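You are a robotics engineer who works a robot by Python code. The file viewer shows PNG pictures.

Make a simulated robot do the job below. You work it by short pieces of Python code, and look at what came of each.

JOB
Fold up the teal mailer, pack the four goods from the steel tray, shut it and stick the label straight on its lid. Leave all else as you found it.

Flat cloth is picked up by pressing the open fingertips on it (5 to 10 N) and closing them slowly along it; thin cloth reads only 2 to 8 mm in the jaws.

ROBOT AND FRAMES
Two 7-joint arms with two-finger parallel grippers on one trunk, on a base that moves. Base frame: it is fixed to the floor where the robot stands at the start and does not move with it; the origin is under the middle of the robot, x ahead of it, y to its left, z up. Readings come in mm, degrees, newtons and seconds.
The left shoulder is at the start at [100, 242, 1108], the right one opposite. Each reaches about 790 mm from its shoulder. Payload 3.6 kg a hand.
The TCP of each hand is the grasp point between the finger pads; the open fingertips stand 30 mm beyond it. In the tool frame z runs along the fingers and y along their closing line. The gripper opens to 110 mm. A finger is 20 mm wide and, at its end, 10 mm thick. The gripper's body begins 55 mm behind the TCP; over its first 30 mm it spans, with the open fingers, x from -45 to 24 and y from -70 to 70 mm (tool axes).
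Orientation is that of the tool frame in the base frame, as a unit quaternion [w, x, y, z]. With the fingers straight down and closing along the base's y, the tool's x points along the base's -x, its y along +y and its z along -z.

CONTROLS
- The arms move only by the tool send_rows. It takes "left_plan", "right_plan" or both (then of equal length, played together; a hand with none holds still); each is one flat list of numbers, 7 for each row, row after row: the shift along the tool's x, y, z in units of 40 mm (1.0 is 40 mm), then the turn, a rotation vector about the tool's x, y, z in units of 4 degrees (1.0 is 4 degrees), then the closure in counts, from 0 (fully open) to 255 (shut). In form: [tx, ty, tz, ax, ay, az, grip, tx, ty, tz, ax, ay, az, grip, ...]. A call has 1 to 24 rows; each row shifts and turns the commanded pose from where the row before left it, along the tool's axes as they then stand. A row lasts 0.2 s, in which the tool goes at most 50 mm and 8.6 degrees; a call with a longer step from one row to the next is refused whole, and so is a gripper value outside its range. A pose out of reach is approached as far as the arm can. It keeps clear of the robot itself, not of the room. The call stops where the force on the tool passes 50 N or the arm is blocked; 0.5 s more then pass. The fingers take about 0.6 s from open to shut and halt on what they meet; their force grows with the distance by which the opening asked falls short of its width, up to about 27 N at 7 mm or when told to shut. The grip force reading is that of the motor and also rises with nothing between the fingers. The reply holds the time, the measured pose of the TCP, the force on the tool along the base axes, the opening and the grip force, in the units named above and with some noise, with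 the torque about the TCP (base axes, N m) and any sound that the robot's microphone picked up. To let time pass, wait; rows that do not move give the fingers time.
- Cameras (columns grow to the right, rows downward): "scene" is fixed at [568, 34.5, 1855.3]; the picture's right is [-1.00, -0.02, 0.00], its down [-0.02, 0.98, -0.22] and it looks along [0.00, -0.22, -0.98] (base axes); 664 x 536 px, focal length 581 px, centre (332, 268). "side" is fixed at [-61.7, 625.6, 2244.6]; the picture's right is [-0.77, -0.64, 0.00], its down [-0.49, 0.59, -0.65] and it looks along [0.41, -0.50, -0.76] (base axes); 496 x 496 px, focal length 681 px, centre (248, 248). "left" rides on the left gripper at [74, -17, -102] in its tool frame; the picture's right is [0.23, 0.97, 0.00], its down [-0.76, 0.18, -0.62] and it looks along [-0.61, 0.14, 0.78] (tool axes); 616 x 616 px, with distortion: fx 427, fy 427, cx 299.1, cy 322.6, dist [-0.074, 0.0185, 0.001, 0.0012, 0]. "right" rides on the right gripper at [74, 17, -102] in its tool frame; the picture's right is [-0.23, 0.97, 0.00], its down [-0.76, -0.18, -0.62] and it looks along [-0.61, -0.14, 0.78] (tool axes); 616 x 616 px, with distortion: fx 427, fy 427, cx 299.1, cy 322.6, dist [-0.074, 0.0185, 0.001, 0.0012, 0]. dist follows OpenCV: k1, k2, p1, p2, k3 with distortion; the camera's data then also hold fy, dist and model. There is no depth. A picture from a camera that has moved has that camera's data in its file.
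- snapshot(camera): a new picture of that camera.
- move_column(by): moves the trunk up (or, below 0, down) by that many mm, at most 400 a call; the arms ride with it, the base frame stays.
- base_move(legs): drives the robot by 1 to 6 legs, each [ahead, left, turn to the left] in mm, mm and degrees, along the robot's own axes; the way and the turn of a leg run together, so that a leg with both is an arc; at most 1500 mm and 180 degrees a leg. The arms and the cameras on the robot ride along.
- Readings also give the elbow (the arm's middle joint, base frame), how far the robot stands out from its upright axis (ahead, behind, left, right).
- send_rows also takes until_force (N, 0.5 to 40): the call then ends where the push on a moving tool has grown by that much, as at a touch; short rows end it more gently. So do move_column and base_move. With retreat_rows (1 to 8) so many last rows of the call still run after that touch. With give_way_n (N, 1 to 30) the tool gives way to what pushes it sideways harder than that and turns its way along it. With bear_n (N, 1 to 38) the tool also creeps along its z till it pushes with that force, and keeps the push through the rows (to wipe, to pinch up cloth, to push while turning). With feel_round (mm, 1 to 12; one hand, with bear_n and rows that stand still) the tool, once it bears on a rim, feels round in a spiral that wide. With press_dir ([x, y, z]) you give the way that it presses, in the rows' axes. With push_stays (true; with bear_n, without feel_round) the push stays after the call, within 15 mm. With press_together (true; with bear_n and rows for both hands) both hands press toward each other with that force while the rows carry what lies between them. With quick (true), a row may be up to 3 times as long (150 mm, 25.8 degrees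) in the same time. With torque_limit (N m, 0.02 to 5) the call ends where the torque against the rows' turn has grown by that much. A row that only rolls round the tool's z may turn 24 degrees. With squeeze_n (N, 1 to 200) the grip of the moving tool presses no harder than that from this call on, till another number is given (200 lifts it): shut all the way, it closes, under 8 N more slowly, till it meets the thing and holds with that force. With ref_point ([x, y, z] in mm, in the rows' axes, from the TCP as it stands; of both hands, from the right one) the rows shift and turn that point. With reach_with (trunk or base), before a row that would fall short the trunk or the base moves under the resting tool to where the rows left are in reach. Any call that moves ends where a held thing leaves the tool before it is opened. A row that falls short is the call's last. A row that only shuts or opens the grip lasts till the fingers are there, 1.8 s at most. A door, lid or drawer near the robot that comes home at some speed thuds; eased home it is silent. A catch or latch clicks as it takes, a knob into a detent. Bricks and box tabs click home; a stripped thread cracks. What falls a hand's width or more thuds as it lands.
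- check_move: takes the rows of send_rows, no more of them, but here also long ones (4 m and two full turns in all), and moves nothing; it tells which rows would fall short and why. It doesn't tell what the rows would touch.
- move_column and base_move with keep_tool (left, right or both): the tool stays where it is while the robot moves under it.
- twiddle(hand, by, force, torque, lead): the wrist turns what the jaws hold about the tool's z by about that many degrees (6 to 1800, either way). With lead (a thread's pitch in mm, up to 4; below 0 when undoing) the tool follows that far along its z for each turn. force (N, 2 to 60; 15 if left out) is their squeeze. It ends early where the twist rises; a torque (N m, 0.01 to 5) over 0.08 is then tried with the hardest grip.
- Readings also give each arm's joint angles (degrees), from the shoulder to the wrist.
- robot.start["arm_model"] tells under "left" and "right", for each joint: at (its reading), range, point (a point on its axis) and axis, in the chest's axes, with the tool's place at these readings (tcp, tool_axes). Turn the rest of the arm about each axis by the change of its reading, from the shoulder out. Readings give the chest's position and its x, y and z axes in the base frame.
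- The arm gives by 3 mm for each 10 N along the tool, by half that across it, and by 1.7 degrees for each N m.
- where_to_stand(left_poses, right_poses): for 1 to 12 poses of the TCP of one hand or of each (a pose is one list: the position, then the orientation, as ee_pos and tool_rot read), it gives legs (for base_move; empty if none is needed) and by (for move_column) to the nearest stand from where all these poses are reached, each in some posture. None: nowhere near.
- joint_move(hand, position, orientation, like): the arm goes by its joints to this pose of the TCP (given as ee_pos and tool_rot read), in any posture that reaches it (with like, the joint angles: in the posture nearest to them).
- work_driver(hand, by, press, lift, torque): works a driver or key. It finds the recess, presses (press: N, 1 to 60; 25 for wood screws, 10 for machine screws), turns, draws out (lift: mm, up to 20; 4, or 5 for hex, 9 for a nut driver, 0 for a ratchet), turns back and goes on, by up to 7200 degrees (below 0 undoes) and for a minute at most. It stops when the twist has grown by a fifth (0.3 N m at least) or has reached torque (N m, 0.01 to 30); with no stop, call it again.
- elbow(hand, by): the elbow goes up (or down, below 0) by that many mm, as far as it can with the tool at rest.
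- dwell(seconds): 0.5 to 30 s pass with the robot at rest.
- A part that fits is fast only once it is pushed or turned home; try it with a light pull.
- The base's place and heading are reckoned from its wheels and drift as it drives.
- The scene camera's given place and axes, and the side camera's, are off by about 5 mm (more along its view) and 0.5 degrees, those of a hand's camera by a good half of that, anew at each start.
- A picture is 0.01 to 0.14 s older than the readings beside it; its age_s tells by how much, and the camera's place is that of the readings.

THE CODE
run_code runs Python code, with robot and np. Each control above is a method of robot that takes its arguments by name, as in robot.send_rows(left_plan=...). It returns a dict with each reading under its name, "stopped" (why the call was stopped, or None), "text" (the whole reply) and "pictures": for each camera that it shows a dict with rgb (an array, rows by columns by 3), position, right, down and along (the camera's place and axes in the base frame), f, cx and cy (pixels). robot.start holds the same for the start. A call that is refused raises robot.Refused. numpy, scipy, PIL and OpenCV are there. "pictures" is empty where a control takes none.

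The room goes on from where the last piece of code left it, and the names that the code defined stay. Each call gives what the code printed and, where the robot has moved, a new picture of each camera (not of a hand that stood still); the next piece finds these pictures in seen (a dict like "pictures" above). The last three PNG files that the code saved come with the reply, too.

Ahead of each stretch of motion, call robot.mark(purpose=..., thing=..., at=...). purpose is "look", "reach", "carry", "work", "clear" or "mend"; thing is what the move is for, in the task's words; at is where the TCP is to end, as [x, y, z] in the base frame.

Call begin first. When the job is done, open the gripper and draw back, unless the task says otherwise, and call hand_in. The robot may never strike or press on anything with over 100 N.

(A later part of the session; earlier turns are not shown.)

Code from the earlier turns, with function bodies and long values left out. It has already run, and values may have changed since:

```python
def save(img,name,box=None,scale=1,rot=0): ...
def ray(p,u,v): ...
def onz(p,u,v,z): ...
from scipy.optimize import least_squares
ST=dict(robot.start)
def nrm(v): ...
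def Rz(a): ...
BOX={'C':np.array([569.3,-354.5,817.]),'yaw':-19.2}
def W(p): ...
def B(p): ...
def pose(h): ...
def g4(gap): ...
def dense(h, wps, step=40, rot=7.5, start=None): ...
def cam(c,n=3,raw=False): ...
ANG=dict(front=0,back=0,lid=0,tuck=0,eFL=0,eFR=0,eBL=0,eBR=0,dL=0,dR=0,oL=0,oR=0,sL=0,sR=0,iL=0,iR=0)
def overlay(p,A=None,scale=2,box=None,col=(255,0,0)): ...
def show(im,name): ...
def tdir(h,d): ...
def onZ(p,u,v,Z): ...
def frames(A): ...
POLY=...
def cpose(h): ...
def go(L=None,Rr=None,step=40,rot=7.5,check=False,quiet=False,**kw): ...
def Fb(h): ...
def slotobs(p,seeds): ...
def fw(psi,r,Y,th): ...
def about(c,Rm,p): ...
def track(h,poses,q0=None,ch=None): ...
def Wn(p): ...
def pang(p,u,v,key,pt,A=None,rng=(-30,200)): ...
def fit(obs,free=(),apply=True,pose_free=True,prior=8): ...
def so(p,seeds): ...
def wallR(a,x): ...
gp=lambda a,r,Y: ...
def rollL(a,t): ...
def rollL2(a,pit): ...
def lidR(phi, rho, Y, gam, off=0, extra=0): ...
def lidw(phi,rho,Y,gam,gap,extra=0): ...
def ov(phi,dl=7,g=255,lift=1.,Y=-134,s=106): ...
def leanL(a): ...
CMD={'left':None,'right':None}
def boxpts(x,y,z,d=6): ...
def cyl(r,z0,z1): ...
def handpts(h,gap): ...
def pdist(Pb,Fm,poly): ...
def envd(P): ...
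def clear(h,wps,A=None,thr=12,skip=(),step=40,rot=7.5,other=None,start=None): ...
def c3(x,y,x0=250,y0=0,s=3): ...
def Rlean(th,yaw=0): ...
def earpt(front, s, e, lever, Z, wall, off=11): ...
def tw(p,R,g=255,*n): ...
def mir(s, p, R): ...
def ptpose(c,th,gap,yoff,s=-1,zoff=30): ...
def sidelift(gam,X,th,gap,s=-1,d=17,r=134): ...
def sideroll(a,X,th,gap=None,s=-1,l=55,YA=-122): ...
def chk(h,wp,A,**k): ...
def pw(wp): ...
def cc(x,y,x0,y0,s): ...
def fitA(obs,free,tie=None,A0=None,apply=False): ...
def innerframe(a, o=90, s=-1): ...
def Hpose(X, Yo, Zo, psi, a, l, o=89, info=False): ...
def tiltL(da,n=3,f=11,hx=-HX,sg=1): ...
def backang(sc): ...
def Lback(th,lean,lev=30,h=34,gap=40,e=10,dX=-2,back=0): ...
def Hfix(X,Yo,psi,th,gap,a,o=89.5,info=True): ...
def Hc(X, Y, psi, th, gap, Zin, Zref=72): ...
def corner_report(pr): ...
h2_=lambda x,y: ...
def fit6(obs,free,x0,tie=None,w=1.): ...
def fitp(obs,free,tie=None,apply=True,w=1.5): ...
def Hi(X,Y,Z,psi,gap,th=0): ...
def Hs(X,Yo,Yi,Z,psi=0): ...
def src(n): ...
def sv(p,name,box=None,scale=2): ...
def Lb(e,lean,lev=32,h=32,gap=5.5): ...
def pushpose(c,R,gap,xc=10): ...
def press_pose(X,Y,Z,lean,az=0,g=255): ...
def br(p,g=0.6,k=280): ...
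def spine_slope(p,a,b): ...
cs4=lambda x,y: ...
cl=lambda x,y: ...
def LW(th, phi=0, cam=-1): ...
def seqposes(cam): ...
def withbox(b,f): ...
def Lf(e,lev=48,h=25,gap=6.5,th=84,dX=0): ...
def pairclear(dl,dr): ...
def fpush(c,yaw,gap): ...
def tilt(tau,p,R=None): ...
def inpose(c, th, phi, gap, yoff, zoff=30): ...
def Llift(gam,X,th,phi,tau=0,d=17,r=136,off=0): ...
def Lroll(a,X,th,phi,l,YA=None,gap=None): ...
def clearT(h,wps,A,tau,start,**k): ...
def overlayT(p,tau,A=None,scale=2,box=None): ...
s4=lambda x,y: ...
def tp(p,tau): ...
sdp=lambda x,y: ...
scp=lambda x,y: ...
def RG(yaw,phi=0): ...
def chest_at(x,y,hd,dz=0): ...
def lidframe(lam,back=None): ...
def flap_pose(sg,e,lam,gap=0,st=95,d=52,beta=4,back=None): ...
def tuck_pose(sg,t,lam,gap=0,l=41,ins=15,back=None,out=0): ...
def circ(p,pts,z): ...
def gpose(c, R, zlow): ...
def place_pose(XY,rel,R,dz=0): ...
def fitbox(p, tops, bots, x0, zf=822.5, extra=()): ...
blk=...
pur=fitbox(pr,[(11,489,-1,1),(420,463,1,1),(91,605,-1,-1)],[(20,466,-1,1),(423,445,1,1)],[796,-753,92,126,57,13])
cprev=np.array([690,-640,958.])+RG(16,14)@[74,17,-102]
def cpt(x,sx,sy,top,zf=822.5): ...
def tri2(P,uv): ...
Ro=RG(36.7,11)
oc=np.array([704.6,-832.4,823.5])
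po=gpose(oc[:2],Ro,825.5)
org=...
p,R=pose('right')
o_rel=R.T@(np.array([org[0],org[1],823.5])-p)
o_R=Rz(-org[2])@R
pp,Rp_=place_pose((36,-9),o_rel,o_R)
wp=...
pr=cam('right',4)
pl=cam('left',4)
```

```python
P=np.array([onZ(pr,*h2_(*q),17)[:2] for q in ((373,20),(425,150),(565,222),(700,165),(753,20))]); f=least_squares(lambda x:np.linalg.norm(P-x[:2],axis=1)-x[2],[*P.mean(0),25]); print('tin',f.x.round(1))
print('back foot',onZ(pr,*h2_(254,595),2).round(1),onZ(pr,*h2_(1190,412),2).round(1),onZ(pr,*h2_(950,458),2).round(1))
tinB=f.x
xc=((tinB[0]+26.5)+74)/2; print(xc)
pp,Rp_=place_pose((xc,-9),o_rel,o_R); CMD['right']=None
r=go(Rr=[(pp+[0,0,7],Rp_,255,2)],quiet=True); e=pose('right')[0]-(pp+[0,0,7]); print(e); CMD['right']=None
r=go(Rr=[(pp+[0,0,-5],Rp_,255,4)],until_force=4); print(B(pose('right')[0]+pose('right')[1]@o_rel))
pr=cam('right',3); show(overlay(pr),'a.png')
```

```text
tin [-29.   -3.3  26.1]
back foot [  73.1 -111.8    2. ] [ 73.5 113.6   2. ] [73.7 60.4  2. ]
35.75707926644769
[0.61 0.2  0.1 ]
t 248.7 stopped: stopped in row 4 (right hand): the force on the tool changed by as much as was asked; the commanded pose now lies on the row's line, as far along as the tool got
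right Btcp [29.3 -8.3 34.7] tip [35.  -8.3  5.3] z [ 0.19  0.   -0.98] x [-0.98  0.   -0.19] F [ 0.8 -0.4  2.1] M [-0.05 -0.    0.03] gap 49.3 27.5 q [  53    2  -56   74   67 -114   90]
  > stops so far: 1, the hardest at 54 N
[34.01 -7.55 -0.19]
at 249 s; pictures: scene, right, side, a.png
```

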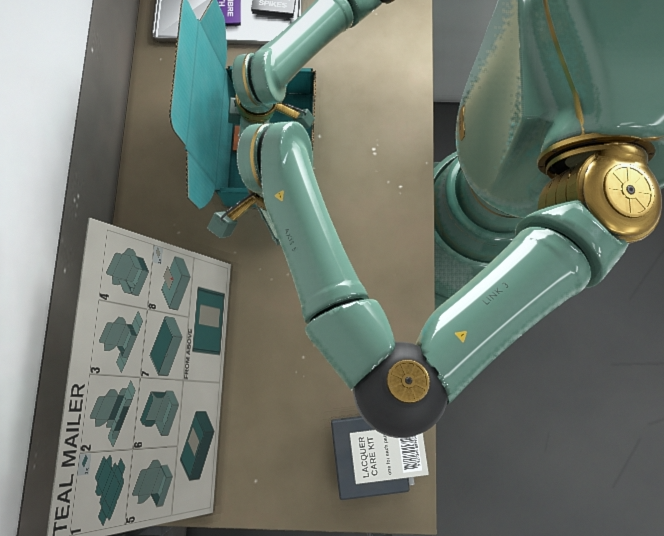

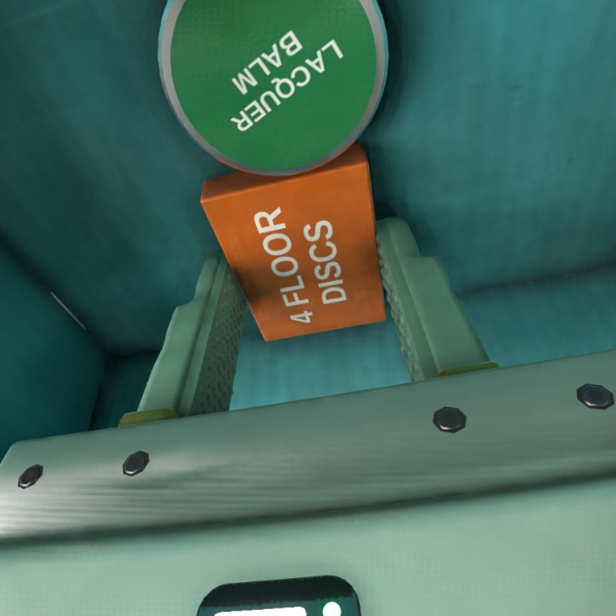

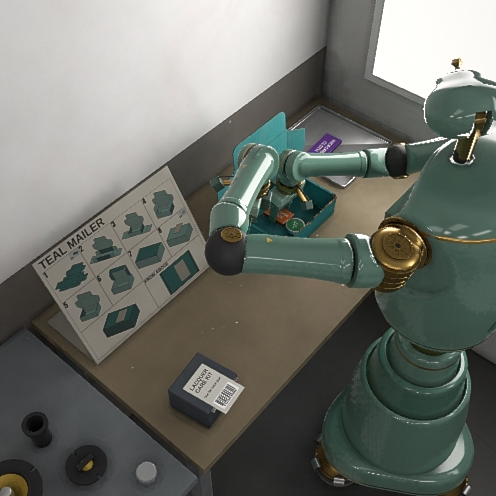

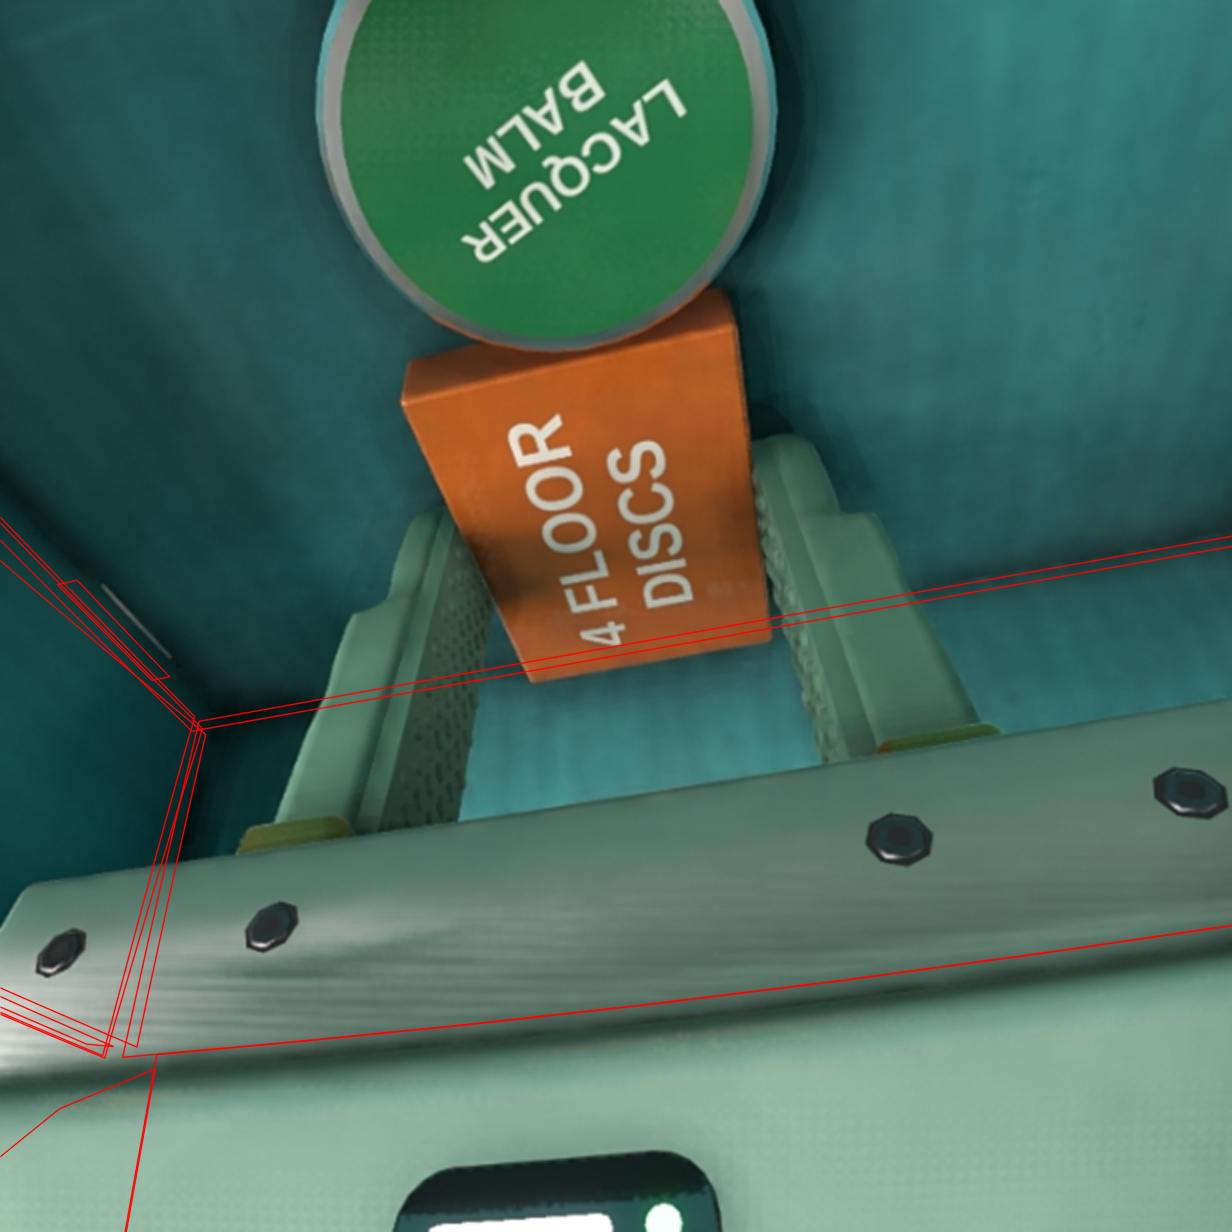

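```python
CMD['right']=None
p,R=pose('right'); Rq=RG(93.8,0)
pq=gpose((798.5,-750.3),Rq,825.5)
wp=[(p+[0,0,1],R,g4(56),2),(p+[-4,0,42],R,g4(58),1),(p+[-18,-35,98],Rz(8)@R,g4(62),2),(np.array([700,-600,958.]),RG(38,6),g4(68)),(np.array([735,-715,945.]),RG(72,2),g4(72)),(pq+[0,0,55],Rq,g4(72))]
clear('right',wp[1:],ANG,thr=18,other=True)
track('right',[(str(i),B(w[0]),Rz(-BOX['yaw'])@w[1]) for i,w in enumerate(wp)])
robot.mark(purpose='reach',thing='purple cloth pack',at=list(map(float,pq)))
r=go(Rr=wp,step=45,rot=8.3); print(ST['right_elbow'],ST['stands out'])
pr=cam('right',5); save(pr['rgb'],'a.png',None,2); pl=cam('left',4); show(overlay(pl),'b.png')
```

```text
right 17 rows; near: {}
0 jump 0 m24 [  52    2  -56   74   67 -115   90] elbow [ 496. -658. 1014.]
1 jump 10 m24 [  54    2  -54   80   74 -125   97] elbow [ 503. -660. 1022.]
2 jump 17 m27 [  58   10  -54   93   92 -136  101] elbow [ 515. -706. 1041.]
3 jump 37 m22 [  53   26  -42   99  106 -142   64] elbow [ 485. -792. 1039.]
4 jump 54 m23 [  54   32  -34   85  105 -140    9] elbow [ 475. -824. 1052.]
5 jump 48 m42 [  63   26  -39   56   87 -121  -40] elbow [ 513. -793. 1080.]
t 252.8 stopped: None
right Btcp [ 110.9 -315.2   89. ] tip [ 110.6 -315.1   59. ] z [-0.01  0.   -1.  ] x [ 0.08 -1.   -0.  ] F [ 0.2 -0.4 -0.5] M [ 0.02  0.   -0.02] gap 72.3 0.0 q [  62   22  -30   55   82 -126  -41]
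  > stops so far: 1, the hardest at 54 N
[514.5, -774.1, 1073.5] [663.0, 296.0, 523.0, 415.0]
at 253 s; pictures: scene, right, side, a.png, b.png
```

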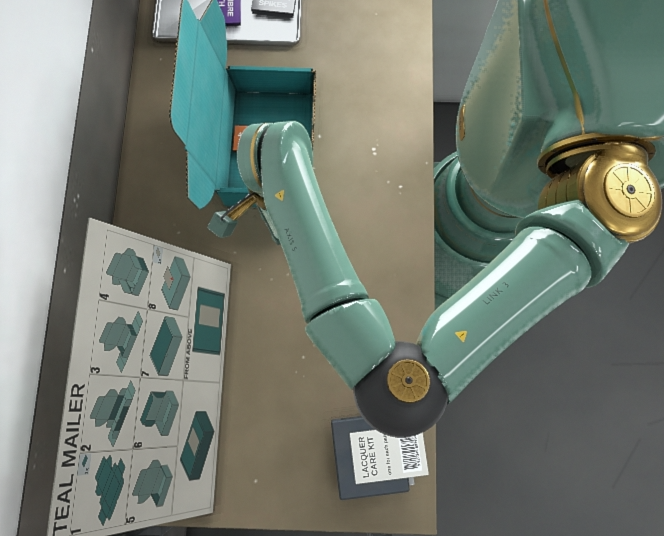

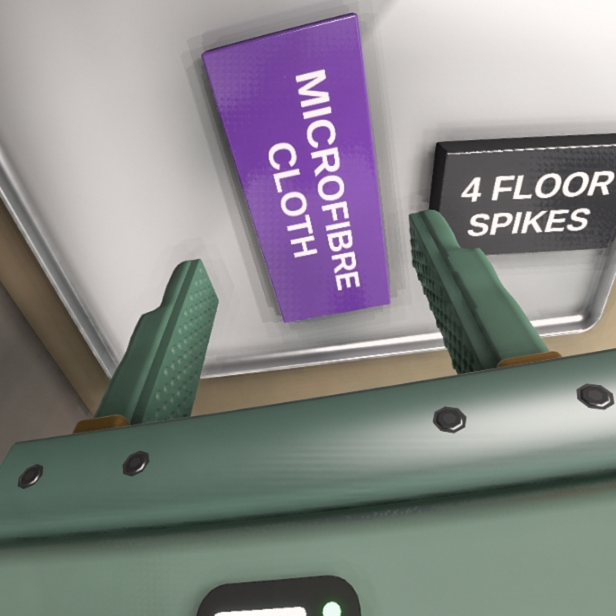

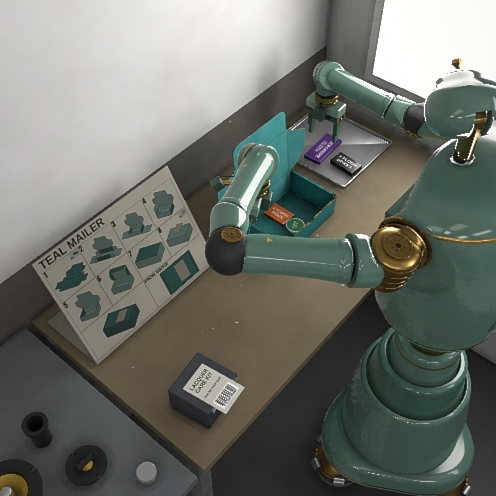

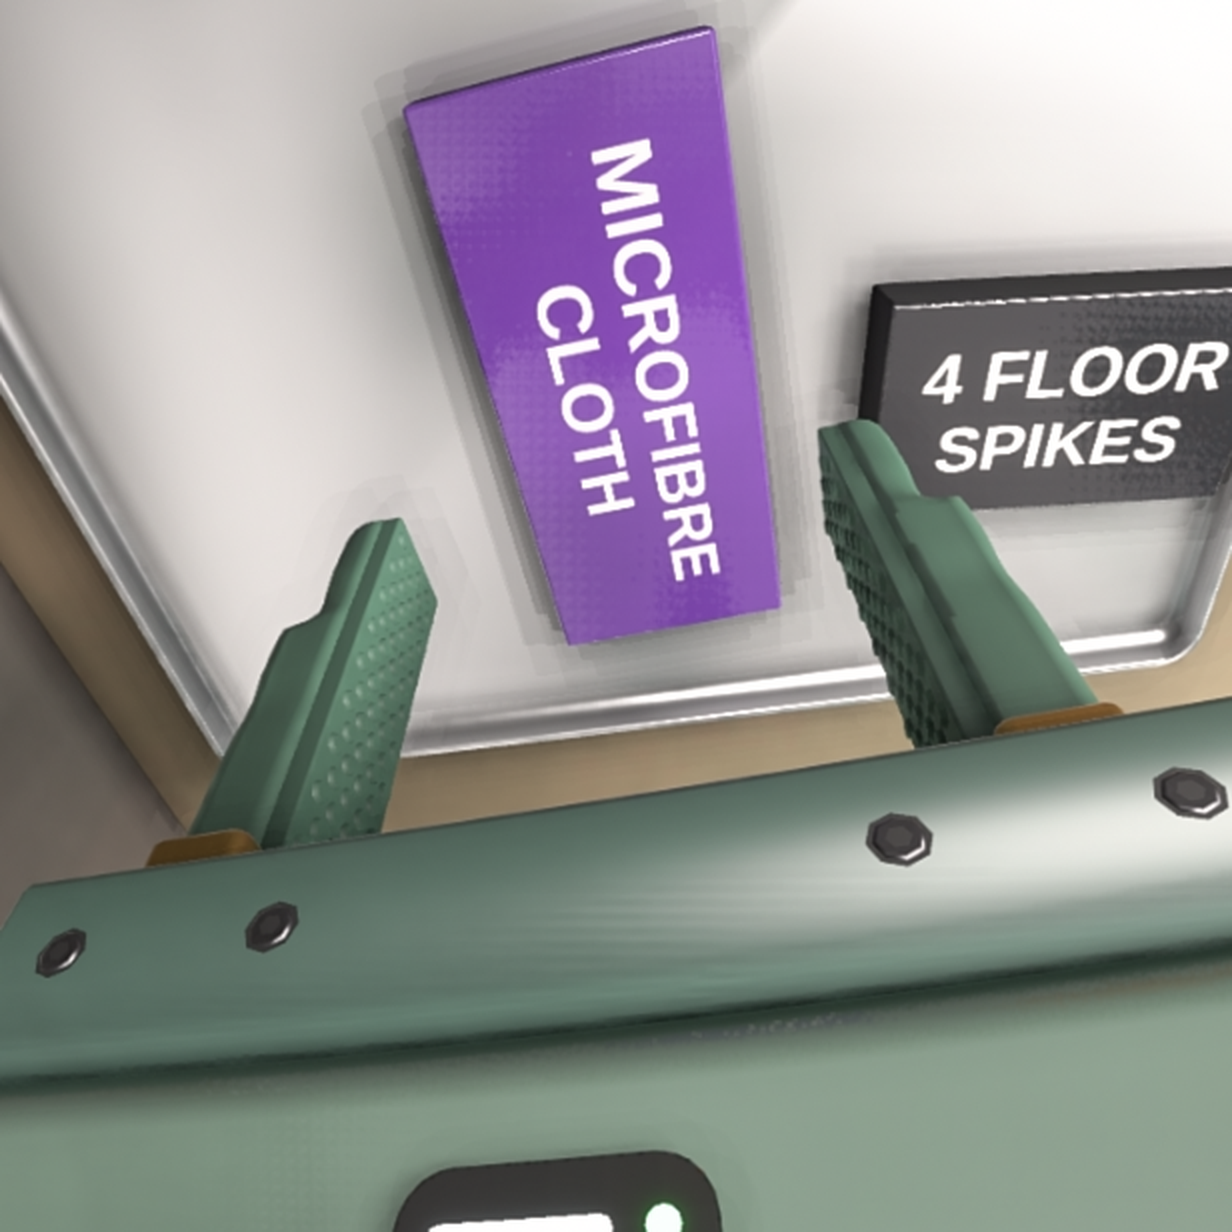

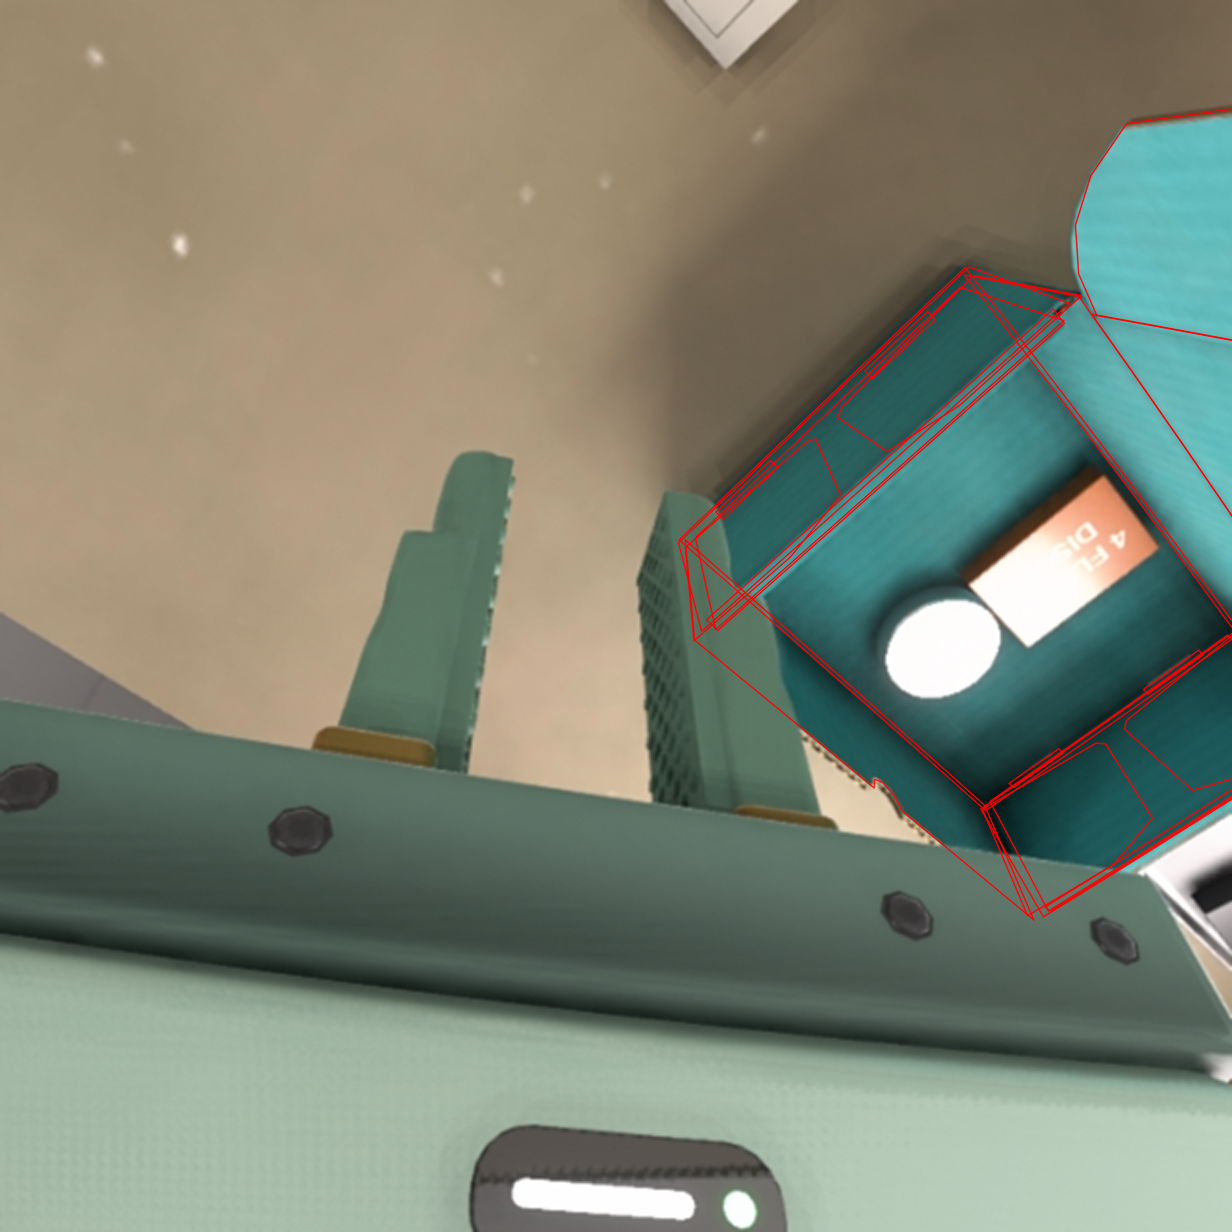

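```python
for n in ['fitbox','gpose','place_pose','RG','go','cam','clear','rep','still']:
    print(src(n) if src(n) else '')
print(ST.keys())
print(pose('right'))
```

```text
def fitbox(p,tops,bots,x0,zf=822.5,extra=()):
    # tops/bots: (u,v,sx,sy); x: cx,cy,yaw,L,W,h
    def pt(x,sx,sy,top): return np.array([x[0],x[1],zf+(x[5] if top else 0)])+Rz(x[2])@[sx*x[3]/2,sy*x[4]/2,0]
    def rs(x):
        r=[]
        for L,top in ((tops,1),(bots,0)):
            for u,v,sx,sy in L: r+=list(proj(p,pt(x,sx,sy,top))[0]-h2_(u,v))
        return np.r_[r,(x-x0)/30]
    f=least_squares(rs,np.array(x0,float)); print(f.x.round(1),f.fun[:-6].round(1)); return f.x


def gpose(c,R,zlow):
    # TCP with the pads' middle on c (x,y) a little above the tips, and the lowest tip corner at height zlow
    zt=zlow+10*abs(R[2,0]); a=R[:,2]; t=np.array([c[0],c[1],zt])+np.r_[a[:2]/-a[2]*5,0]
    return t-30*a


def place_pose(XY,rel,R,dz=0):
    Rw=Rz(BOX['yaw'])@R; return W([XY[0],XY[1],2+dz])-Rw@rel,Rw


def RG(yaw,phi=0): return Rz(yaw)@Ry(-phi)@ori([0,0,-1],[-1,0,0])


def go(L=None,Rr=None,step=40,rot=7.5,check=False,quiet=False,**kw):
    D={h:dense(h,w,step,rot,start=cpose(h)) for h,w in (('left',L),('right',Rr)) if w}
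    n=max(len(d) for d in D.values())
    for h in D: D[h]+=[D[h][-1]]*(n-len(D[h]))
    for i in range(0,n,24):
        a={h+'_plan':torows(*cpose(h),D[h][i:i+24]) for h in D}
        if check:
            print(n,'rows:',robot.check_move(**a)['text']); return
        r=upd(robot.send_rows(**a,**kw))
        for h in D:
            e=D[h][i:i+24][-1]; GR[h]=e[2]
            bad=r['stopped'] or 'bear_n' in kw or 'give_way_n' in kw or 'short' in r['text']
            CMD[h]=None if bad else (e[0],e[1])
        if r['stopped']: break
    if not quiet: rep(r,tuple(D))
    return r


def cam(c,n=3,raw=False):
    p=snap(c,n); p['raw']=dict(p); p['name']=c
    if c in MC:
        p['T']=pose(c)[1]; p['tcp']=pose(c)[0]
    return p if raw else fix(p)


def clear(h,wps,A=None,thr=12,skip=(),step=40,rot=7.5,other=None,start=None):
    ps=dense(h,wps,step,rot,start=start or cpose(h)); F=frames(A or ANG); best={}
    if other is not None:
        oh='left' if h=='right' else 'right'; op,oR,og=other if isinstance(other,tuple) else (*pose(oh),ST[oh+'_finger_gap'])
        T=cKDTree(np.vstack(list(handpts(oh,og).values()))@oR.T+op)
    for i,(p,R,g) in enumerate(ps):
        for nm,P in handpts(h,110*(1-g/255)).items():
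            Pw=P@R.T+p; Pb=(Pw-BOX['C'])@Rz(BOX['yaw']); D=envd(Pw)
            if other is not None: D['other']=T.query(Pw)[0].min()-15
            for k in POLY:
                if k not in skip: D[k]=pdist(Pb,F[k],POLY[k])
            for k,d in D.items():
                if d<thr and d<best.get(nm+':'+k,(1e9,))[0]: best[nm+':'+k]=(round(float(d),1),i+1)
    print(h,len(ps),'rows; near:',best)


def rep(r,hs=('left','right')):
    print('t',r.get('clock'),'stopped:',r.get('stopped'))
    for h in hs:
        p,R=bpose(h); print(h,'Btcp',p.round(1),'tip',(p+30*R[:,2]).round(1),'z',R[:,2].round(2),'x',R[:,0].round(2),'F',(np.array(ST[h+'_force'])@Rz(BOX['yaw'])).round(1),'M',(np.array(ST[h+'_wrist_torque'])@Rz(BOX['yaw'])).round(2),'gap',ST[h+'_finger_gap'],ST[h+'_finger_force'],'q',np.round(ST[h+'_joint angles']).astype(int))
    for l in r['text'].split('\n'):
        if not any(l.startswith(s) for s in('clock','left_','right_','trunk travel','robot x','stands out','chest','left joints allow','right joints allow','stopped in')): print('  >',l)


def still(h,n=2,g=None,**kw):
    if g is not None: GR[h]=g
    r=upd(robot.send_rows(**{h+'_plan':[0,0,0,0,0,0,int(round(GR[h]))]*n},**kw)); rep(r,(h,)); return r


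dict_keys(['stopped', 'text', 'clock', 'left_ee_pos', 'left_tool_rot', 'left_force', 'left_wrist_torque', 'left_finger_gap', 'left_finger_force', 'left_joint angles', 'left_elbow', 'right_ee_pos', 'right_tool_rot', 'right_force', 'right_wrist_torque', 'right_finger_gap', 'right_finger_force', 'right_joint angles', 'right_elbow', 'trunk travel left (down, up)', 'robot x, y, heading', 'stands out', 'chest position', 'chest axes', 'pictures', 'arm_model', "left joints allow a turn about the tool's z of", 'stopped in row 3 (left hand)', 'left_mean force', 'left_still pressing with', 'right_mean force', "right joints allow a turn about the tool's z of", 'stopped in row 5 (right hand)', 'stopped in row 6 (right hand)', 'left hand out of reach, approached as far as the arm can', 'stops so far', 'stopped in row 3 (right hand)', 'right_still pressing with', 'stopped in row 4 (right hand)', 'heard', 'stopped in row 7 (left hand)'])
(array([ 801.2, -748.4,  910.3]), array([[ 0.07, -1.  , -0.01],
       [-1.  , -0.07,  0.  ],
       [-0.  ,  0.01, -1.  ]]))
at 253 s; pictures: none, as the robot has not moved
```

```python
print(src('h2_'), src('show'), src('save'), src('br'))
pr=cam('right',3)
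import cv2
from PIL import Image
im=cv2.resize(pr['rgb'],None,fx=2,fy=2,interpolation=cv2.INTER_CUBIC)
Image.fromarray(np.clip(im,0,255).astype(np.uint8)).save('pr.png')
for uv in [(404,108),(714,33),(781,607),(569,645),(893,307)]:
    print(uv, onz(pr,*h2_(*uv),833.5))
```

```text
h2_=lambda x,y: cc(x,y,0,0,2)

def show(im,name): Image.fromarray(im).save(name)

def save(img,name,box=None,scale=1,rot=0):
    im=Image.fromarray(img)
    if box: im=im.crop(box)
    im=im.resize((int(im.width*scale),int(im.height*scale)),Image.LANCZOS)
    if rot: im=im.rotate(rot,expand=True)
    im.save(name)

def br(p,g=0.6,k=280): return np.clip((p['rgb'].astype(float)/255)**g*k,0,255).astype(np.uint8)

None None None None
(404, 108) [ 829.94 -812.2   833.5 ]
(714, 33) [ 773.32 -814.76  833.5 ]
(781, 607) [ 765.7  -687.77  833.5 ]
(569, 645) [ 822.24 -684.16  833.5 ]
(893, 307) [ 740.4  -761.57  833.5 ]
at 253 s; pictures: pr.png
```

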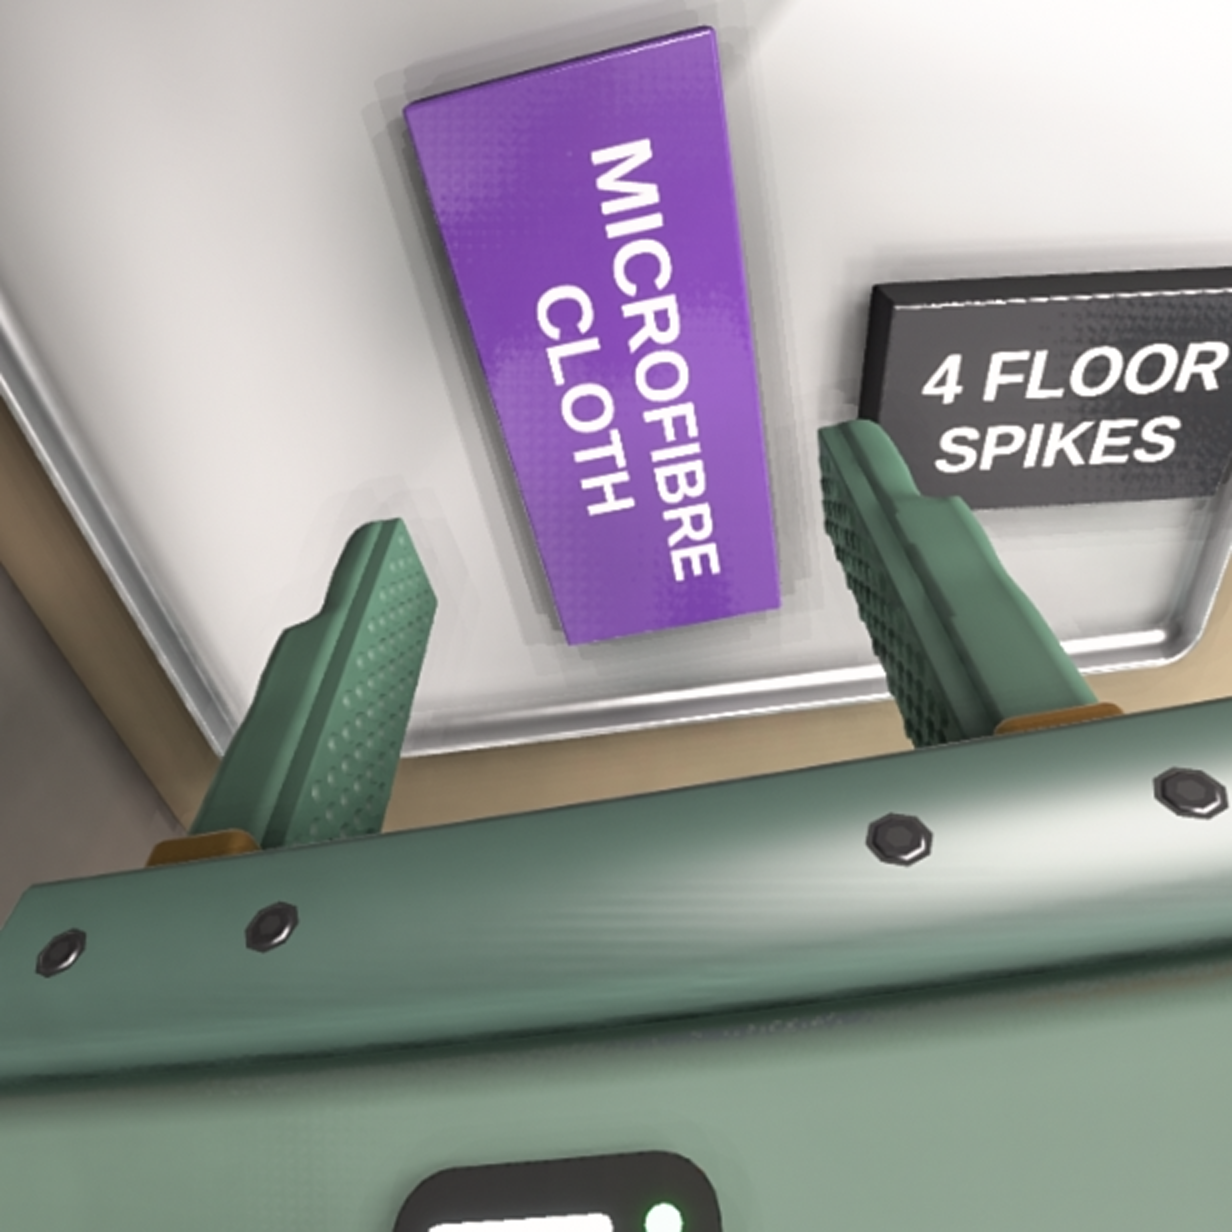

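```python
xp=fitbox(pr,[(404,108,-1,-1),(714,33,-1,1),(781,607,1,1),(569,645,1,-1)],[(711,26,-1,1)],[798,-750,93.5,129,56,9],zf=823.5)
Rq=RG(xp[2],0); pq=gpose(xp[:2],Rq,825.5); print(pq)
CMD['right']=None
robot.mark(purpose='reach',thing='purple cloth pack',at=[float(v) for v in pq])
r=go(Rr=[(pq+[0,0,9],Rq,g4(72),2)])
print(pose('right')[0]-pq, ST['right_elbow'])
```

```text
[ 797.9 -748.4   93.3  130.2   57.8    6.8] [ 0.4  0.6  0.3 -1.7 -0.1  0.3 -0.4 -0.2 -0.4  1.1]
[ 797.89 -748.45  855.5 ]
t 253.8 stopped: None
right Btcp [ 108.4 -315.4   41.6] tip [ 108.4 -315.3   11.6] z [-0.  0. -1.] x [ 0.07 -1.   -0.  ] F [-0.4 -0.2  0.4] M [-0.01  0.01  0.02] gap 72.3 0.1 q [  59   21  -32   50   75 -115  -48]
  > stops so far: 1, the hardest at 54 N
[ 0.81 -0.15  7.4 ] [508.9, -770.8, 1057.2]
at 254 s; pictures: scene, right, side
```

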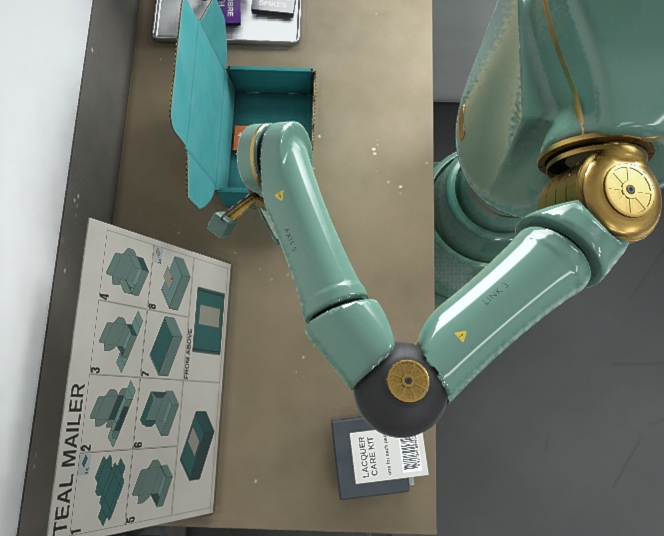

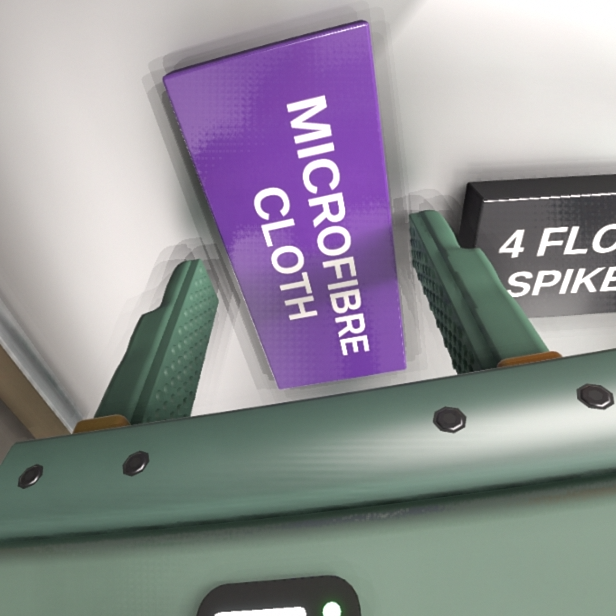

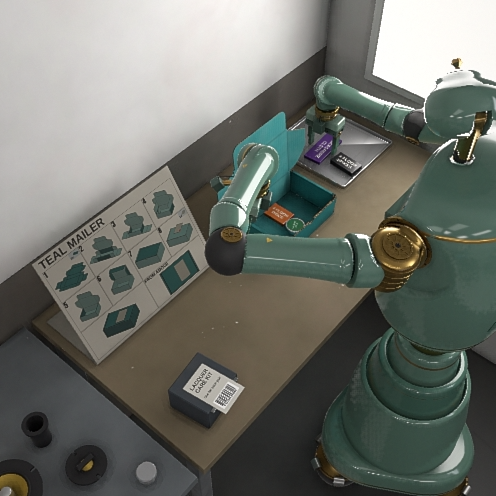

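```python
CMD['right']=None
r=go(Rr=[(pq+[0,0,-0.5],Rq,g4(72),1),(pq+[0,0,-0.5],Rq,255,2)])
print(pose('right')[0]-pq)
pr2=cam('right',3)
save(pr2['rgb'],'pr.png',scale=2)
```

```text
t 255.0 stopped: None
right Btcp [ 107.9 -316.6   35.7] tip [ 108.  -316.9    5.7] z [ 0.   -0.01 -1.  ] x [ 0.06 -1.    0.01] F [0.6 1.2 2.8] M [-0.2   0.04  0.05] gap 56.2 27.2 q [  58   21  -32   51   74 -114  -48]
  > stops so far: 1, the hardest at 54 N
[ 0.31 -1.35  1.5 ]
at 255 s; pictures: scene, right, side, pr.png
```

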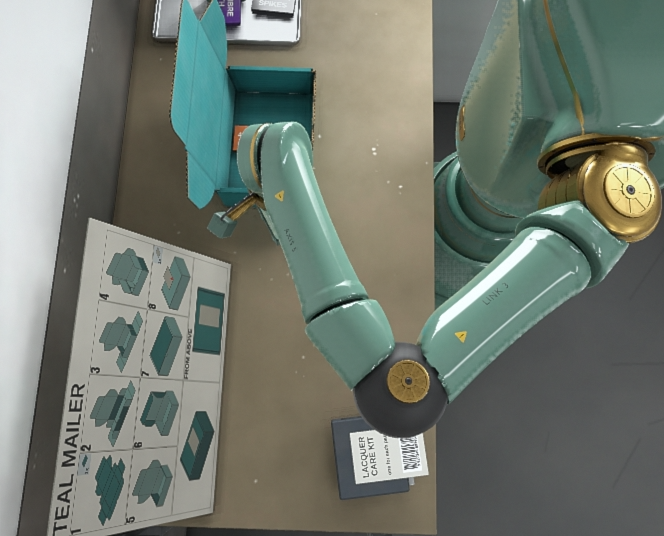

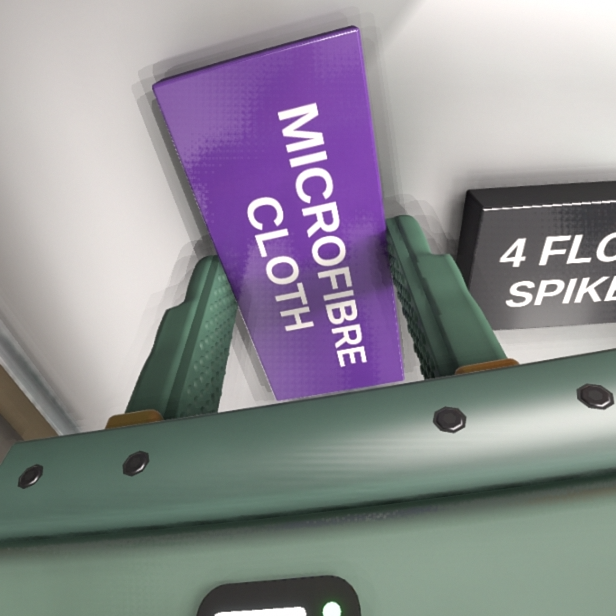

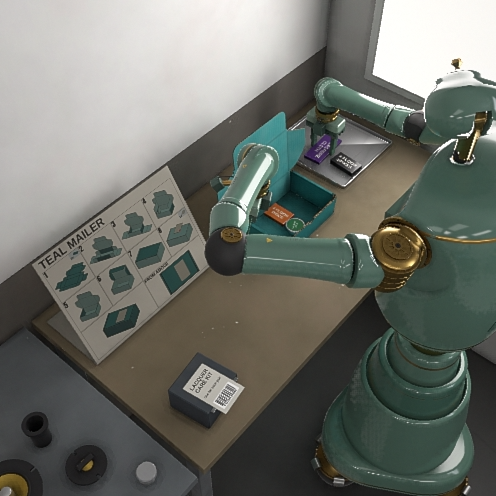

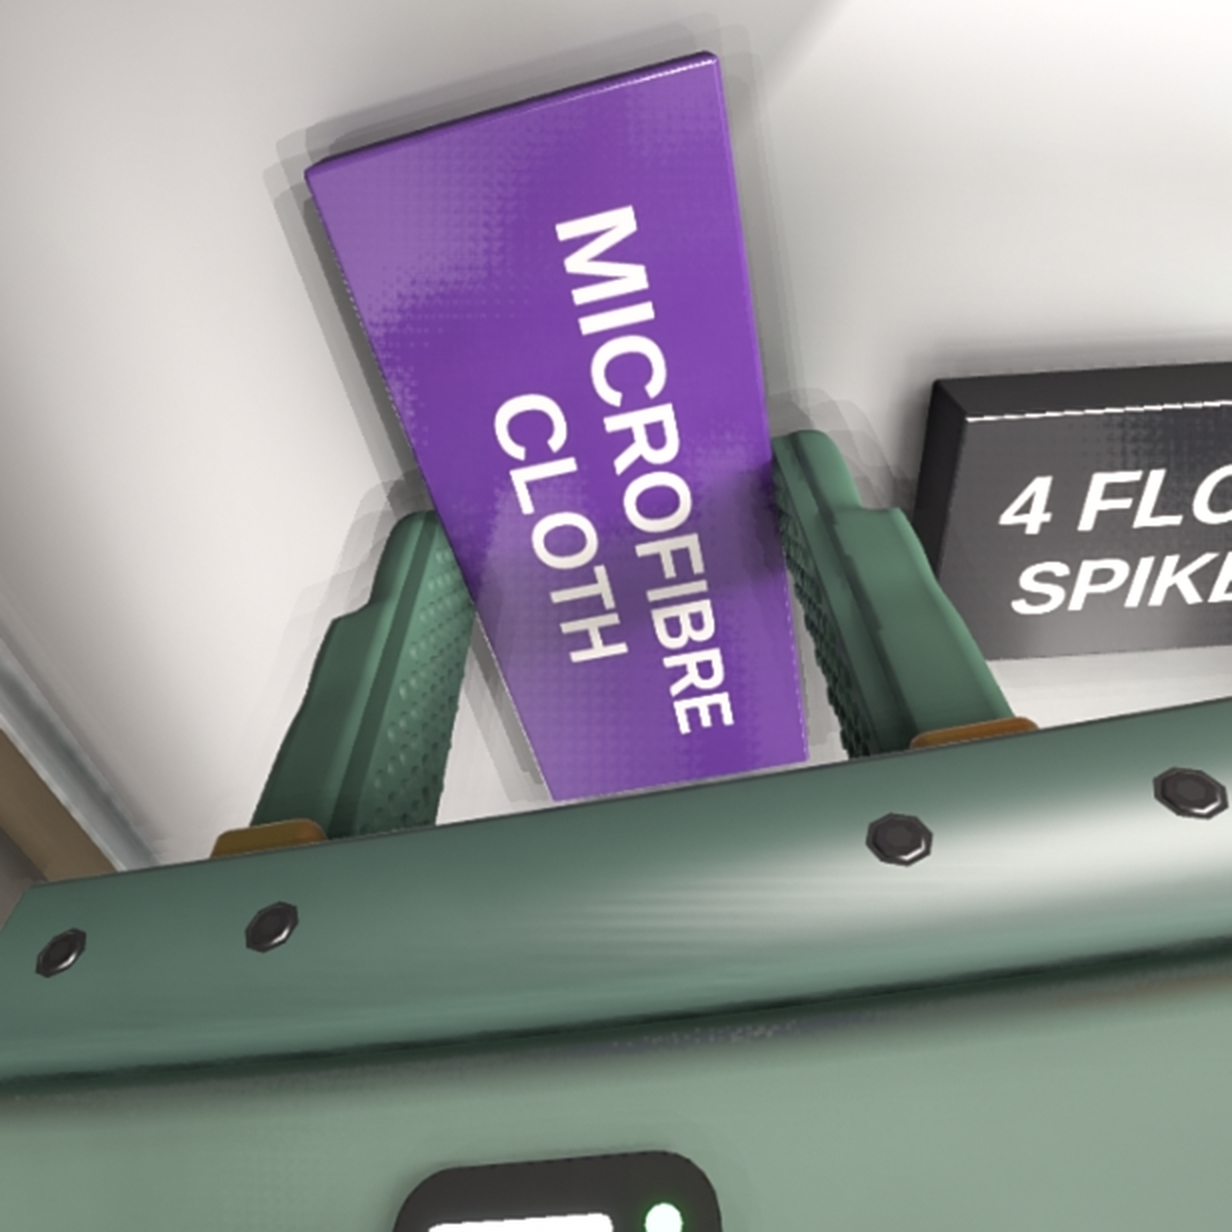

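```python
xp=fitbox(pr2,[(307,176,-1,-1),(718,59,-1,1),(806,760,1,1),(555,800,1,-1)],[(711,51,-1,1)],xp,zf=823.5)
p,R=pose('right'); rel=R.T@(np.array([xp[0],xp[1],823.5])-p); o_R=Rz(-xp[2])@R
print(rel, o_R.round(3))
pp,Rp_=place_pose((3.0,62),rel,o_R); print(pp, B(pp))
Rm=Rz(45)@Rp_
wp=[(p+[0,0,45],R,255),((745,-700,948),Rz(-20)@R,255),((705,-600,960),Rz(25)@Rp_,255),(W((-8,-40,140)),Rp_,255),(pp+[-6,-15,92],Rp_,255),(pp+[0,0,36],Rp_,255)]
clear('right',wp+[(pp,Rp_,g4(62))],other=True,thr=25)
go(Rr=wp+[(pp,Rp_,255)],check=True)
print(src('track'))
```

```text
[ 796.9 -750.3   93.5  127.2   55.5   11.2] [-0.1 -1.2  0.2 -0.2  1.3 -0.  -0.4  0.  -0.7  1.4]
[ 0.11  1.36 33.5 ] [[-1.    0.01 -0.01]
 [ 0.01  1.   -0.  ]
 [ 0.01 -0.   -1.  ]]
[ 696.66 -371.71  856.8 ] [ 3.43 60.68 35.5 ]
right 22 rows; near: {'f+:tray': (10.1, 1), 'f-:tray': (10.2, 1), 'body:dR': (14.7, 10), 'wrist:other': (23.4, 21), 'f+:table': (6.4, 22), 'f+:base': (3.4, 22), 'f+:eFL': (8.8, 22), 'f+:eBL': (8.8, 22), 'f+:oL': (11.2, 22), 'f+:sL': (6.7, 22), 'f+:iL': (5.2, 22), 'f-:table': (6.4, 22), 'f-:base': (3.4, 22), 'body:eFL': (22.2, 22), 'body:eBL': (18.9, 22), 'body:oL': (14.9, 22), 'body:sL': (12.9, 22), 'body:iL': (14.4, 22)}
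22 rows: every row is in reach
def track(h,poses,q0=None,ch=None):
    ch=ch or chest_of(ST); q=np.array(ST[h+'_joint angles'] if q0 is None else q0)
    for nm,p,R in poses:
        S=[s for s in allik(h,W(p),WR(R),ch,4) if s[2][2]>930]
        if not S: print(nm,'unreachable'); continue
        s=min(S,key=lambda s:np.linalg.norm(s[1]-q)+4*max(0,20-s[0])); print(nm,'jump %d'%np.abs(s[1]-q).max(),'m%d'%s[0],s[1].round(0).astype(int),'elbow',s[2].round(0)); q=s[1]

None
at 255 s; pictures: scene, side
```

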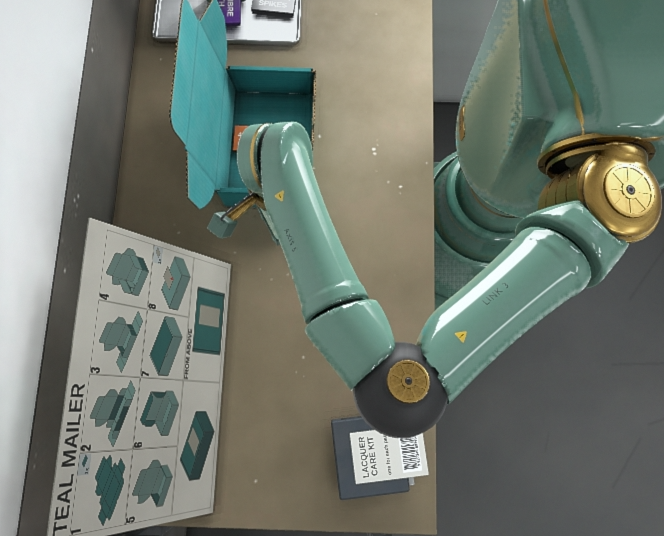

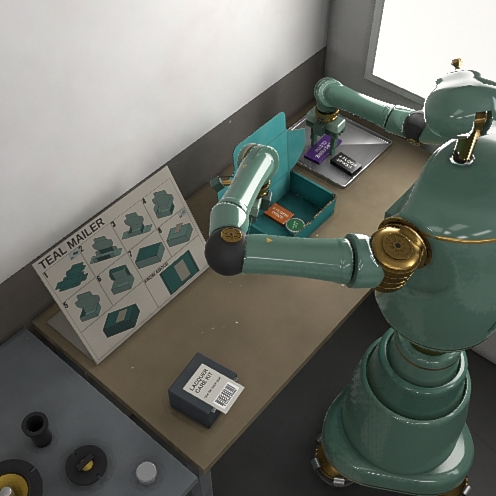

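```python
def heldclear(h,wps,rel,Ro,dims,thr=15,A=None):
    ps=dense(h,wps,15,4,start=cpose(h)); F=frames(A or ANG); best={}
    g=np.array([[x*dims[0]/2,y*dims[1]/2,z*dims[2]] for x in np.linspace(-1,1,13) for y in np.linspace(-1,1,7) for z in (0,1)])
    P=g@Ro+rel   # Ro: tool orientation in object frame
    for i,(p,R,_) in enumerate(ps):
        Pw=P@R.T+p; Pb=(Pw-BOX['C'])@Rz(BOX['yaw'])
        for k in POLY:
            d=pdist(Pb,F[k],POLY[k])
            if d<thr and d<best.get(k,(1e9,))[0]: best[k]=(round(float(d),1),i+1,len(ps))
    print('held near',best)
pp,Rp_=place_pose((2.0,61.5),rel,o_R)
wp=[(p+[0,0,45],R,255),((735,-715,945),Rz(-20)@R,255),((675,-630,958),Rz(35)@Rp_,255),(W((-25,-60,140)),Rp_,255),(pp+[-10,-15,95],Rp_,255),(pp+[-3,0,70],Rp_,255),(pp+[0,0,34],Rp_,255)]
clear('right',wp+[(pp,Rp_,g4(60))],other=True,thr=22)
heldclear('right',wp+[(pp,Rp_,255)],rel,o_R,(129,56,10),thr=20)
track('right',[(str(i),B(w[0]),Rz(-BOX['yaw'])@w[1]) for i,w in enumerate(wp)])
pl=cam('left',3); save(pl['rgb'],'pl.png',scale=1.6)
```

```text
right 22 rows; near: {'f+:tray': (10.1, 1), 'f-:tray': (10.2, 1), 'wrist:other': (21.9, 20), 'f+:table': (6.4, 22), 'f+:base': (3.4, 22), 'f+:eFL': (10.3, 22), 'f+:eBL': (10.4, 22), 'f+:oL': (12.7, 22), 'f+:sL': (8.2, 22), 'f+:iL': (6.7, 22), 'f-:table': (6.4, 22), 'f-:base': (3.4, 22), 'body:eFL': (21.9, 22), 'body:eBL': (19.3, 22), 'body:oL': (14.9, 22), 'body:sL': (12.9, 22), 'body:iL': (14.4, 22)}
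held near {'front': (11.6, 46, 46), 'back': (7.6, 46, 46), 'lid': (16.6, 41, 46), 'base': (0.0, 46, 46)}
0 jump 10 m39 [  60   22  -30   56   80 -124  -40] elbow [ 511. -778. 1066.]
1 jump 48 m29 [  58   35  -43   84  106 -135    8] elbow [ 481. -836. 1072.]
2 jump 59 m33 [  65   38  -60  102  114 -130   67] elbow [ 490. -843. 1095.]
3 jump 46 m40 [  75   19  -74   94  113 -124  114] elbow [ 545. -751. 1115.]
4 jump 21 m22 [  76    0  -75   73  107 -120  110] elbow [ 556. -644. 1118.]
5 jump 7 m18 [  75   -4  -77   66  103 -115  105] elbow [ 551. -623. 1112.]
6 jump 6 m17 [  73   -5  -79   61   98 -108   99] elbow [ 545. -618. 1100.]
at 255 s; pictures: pl.png
```

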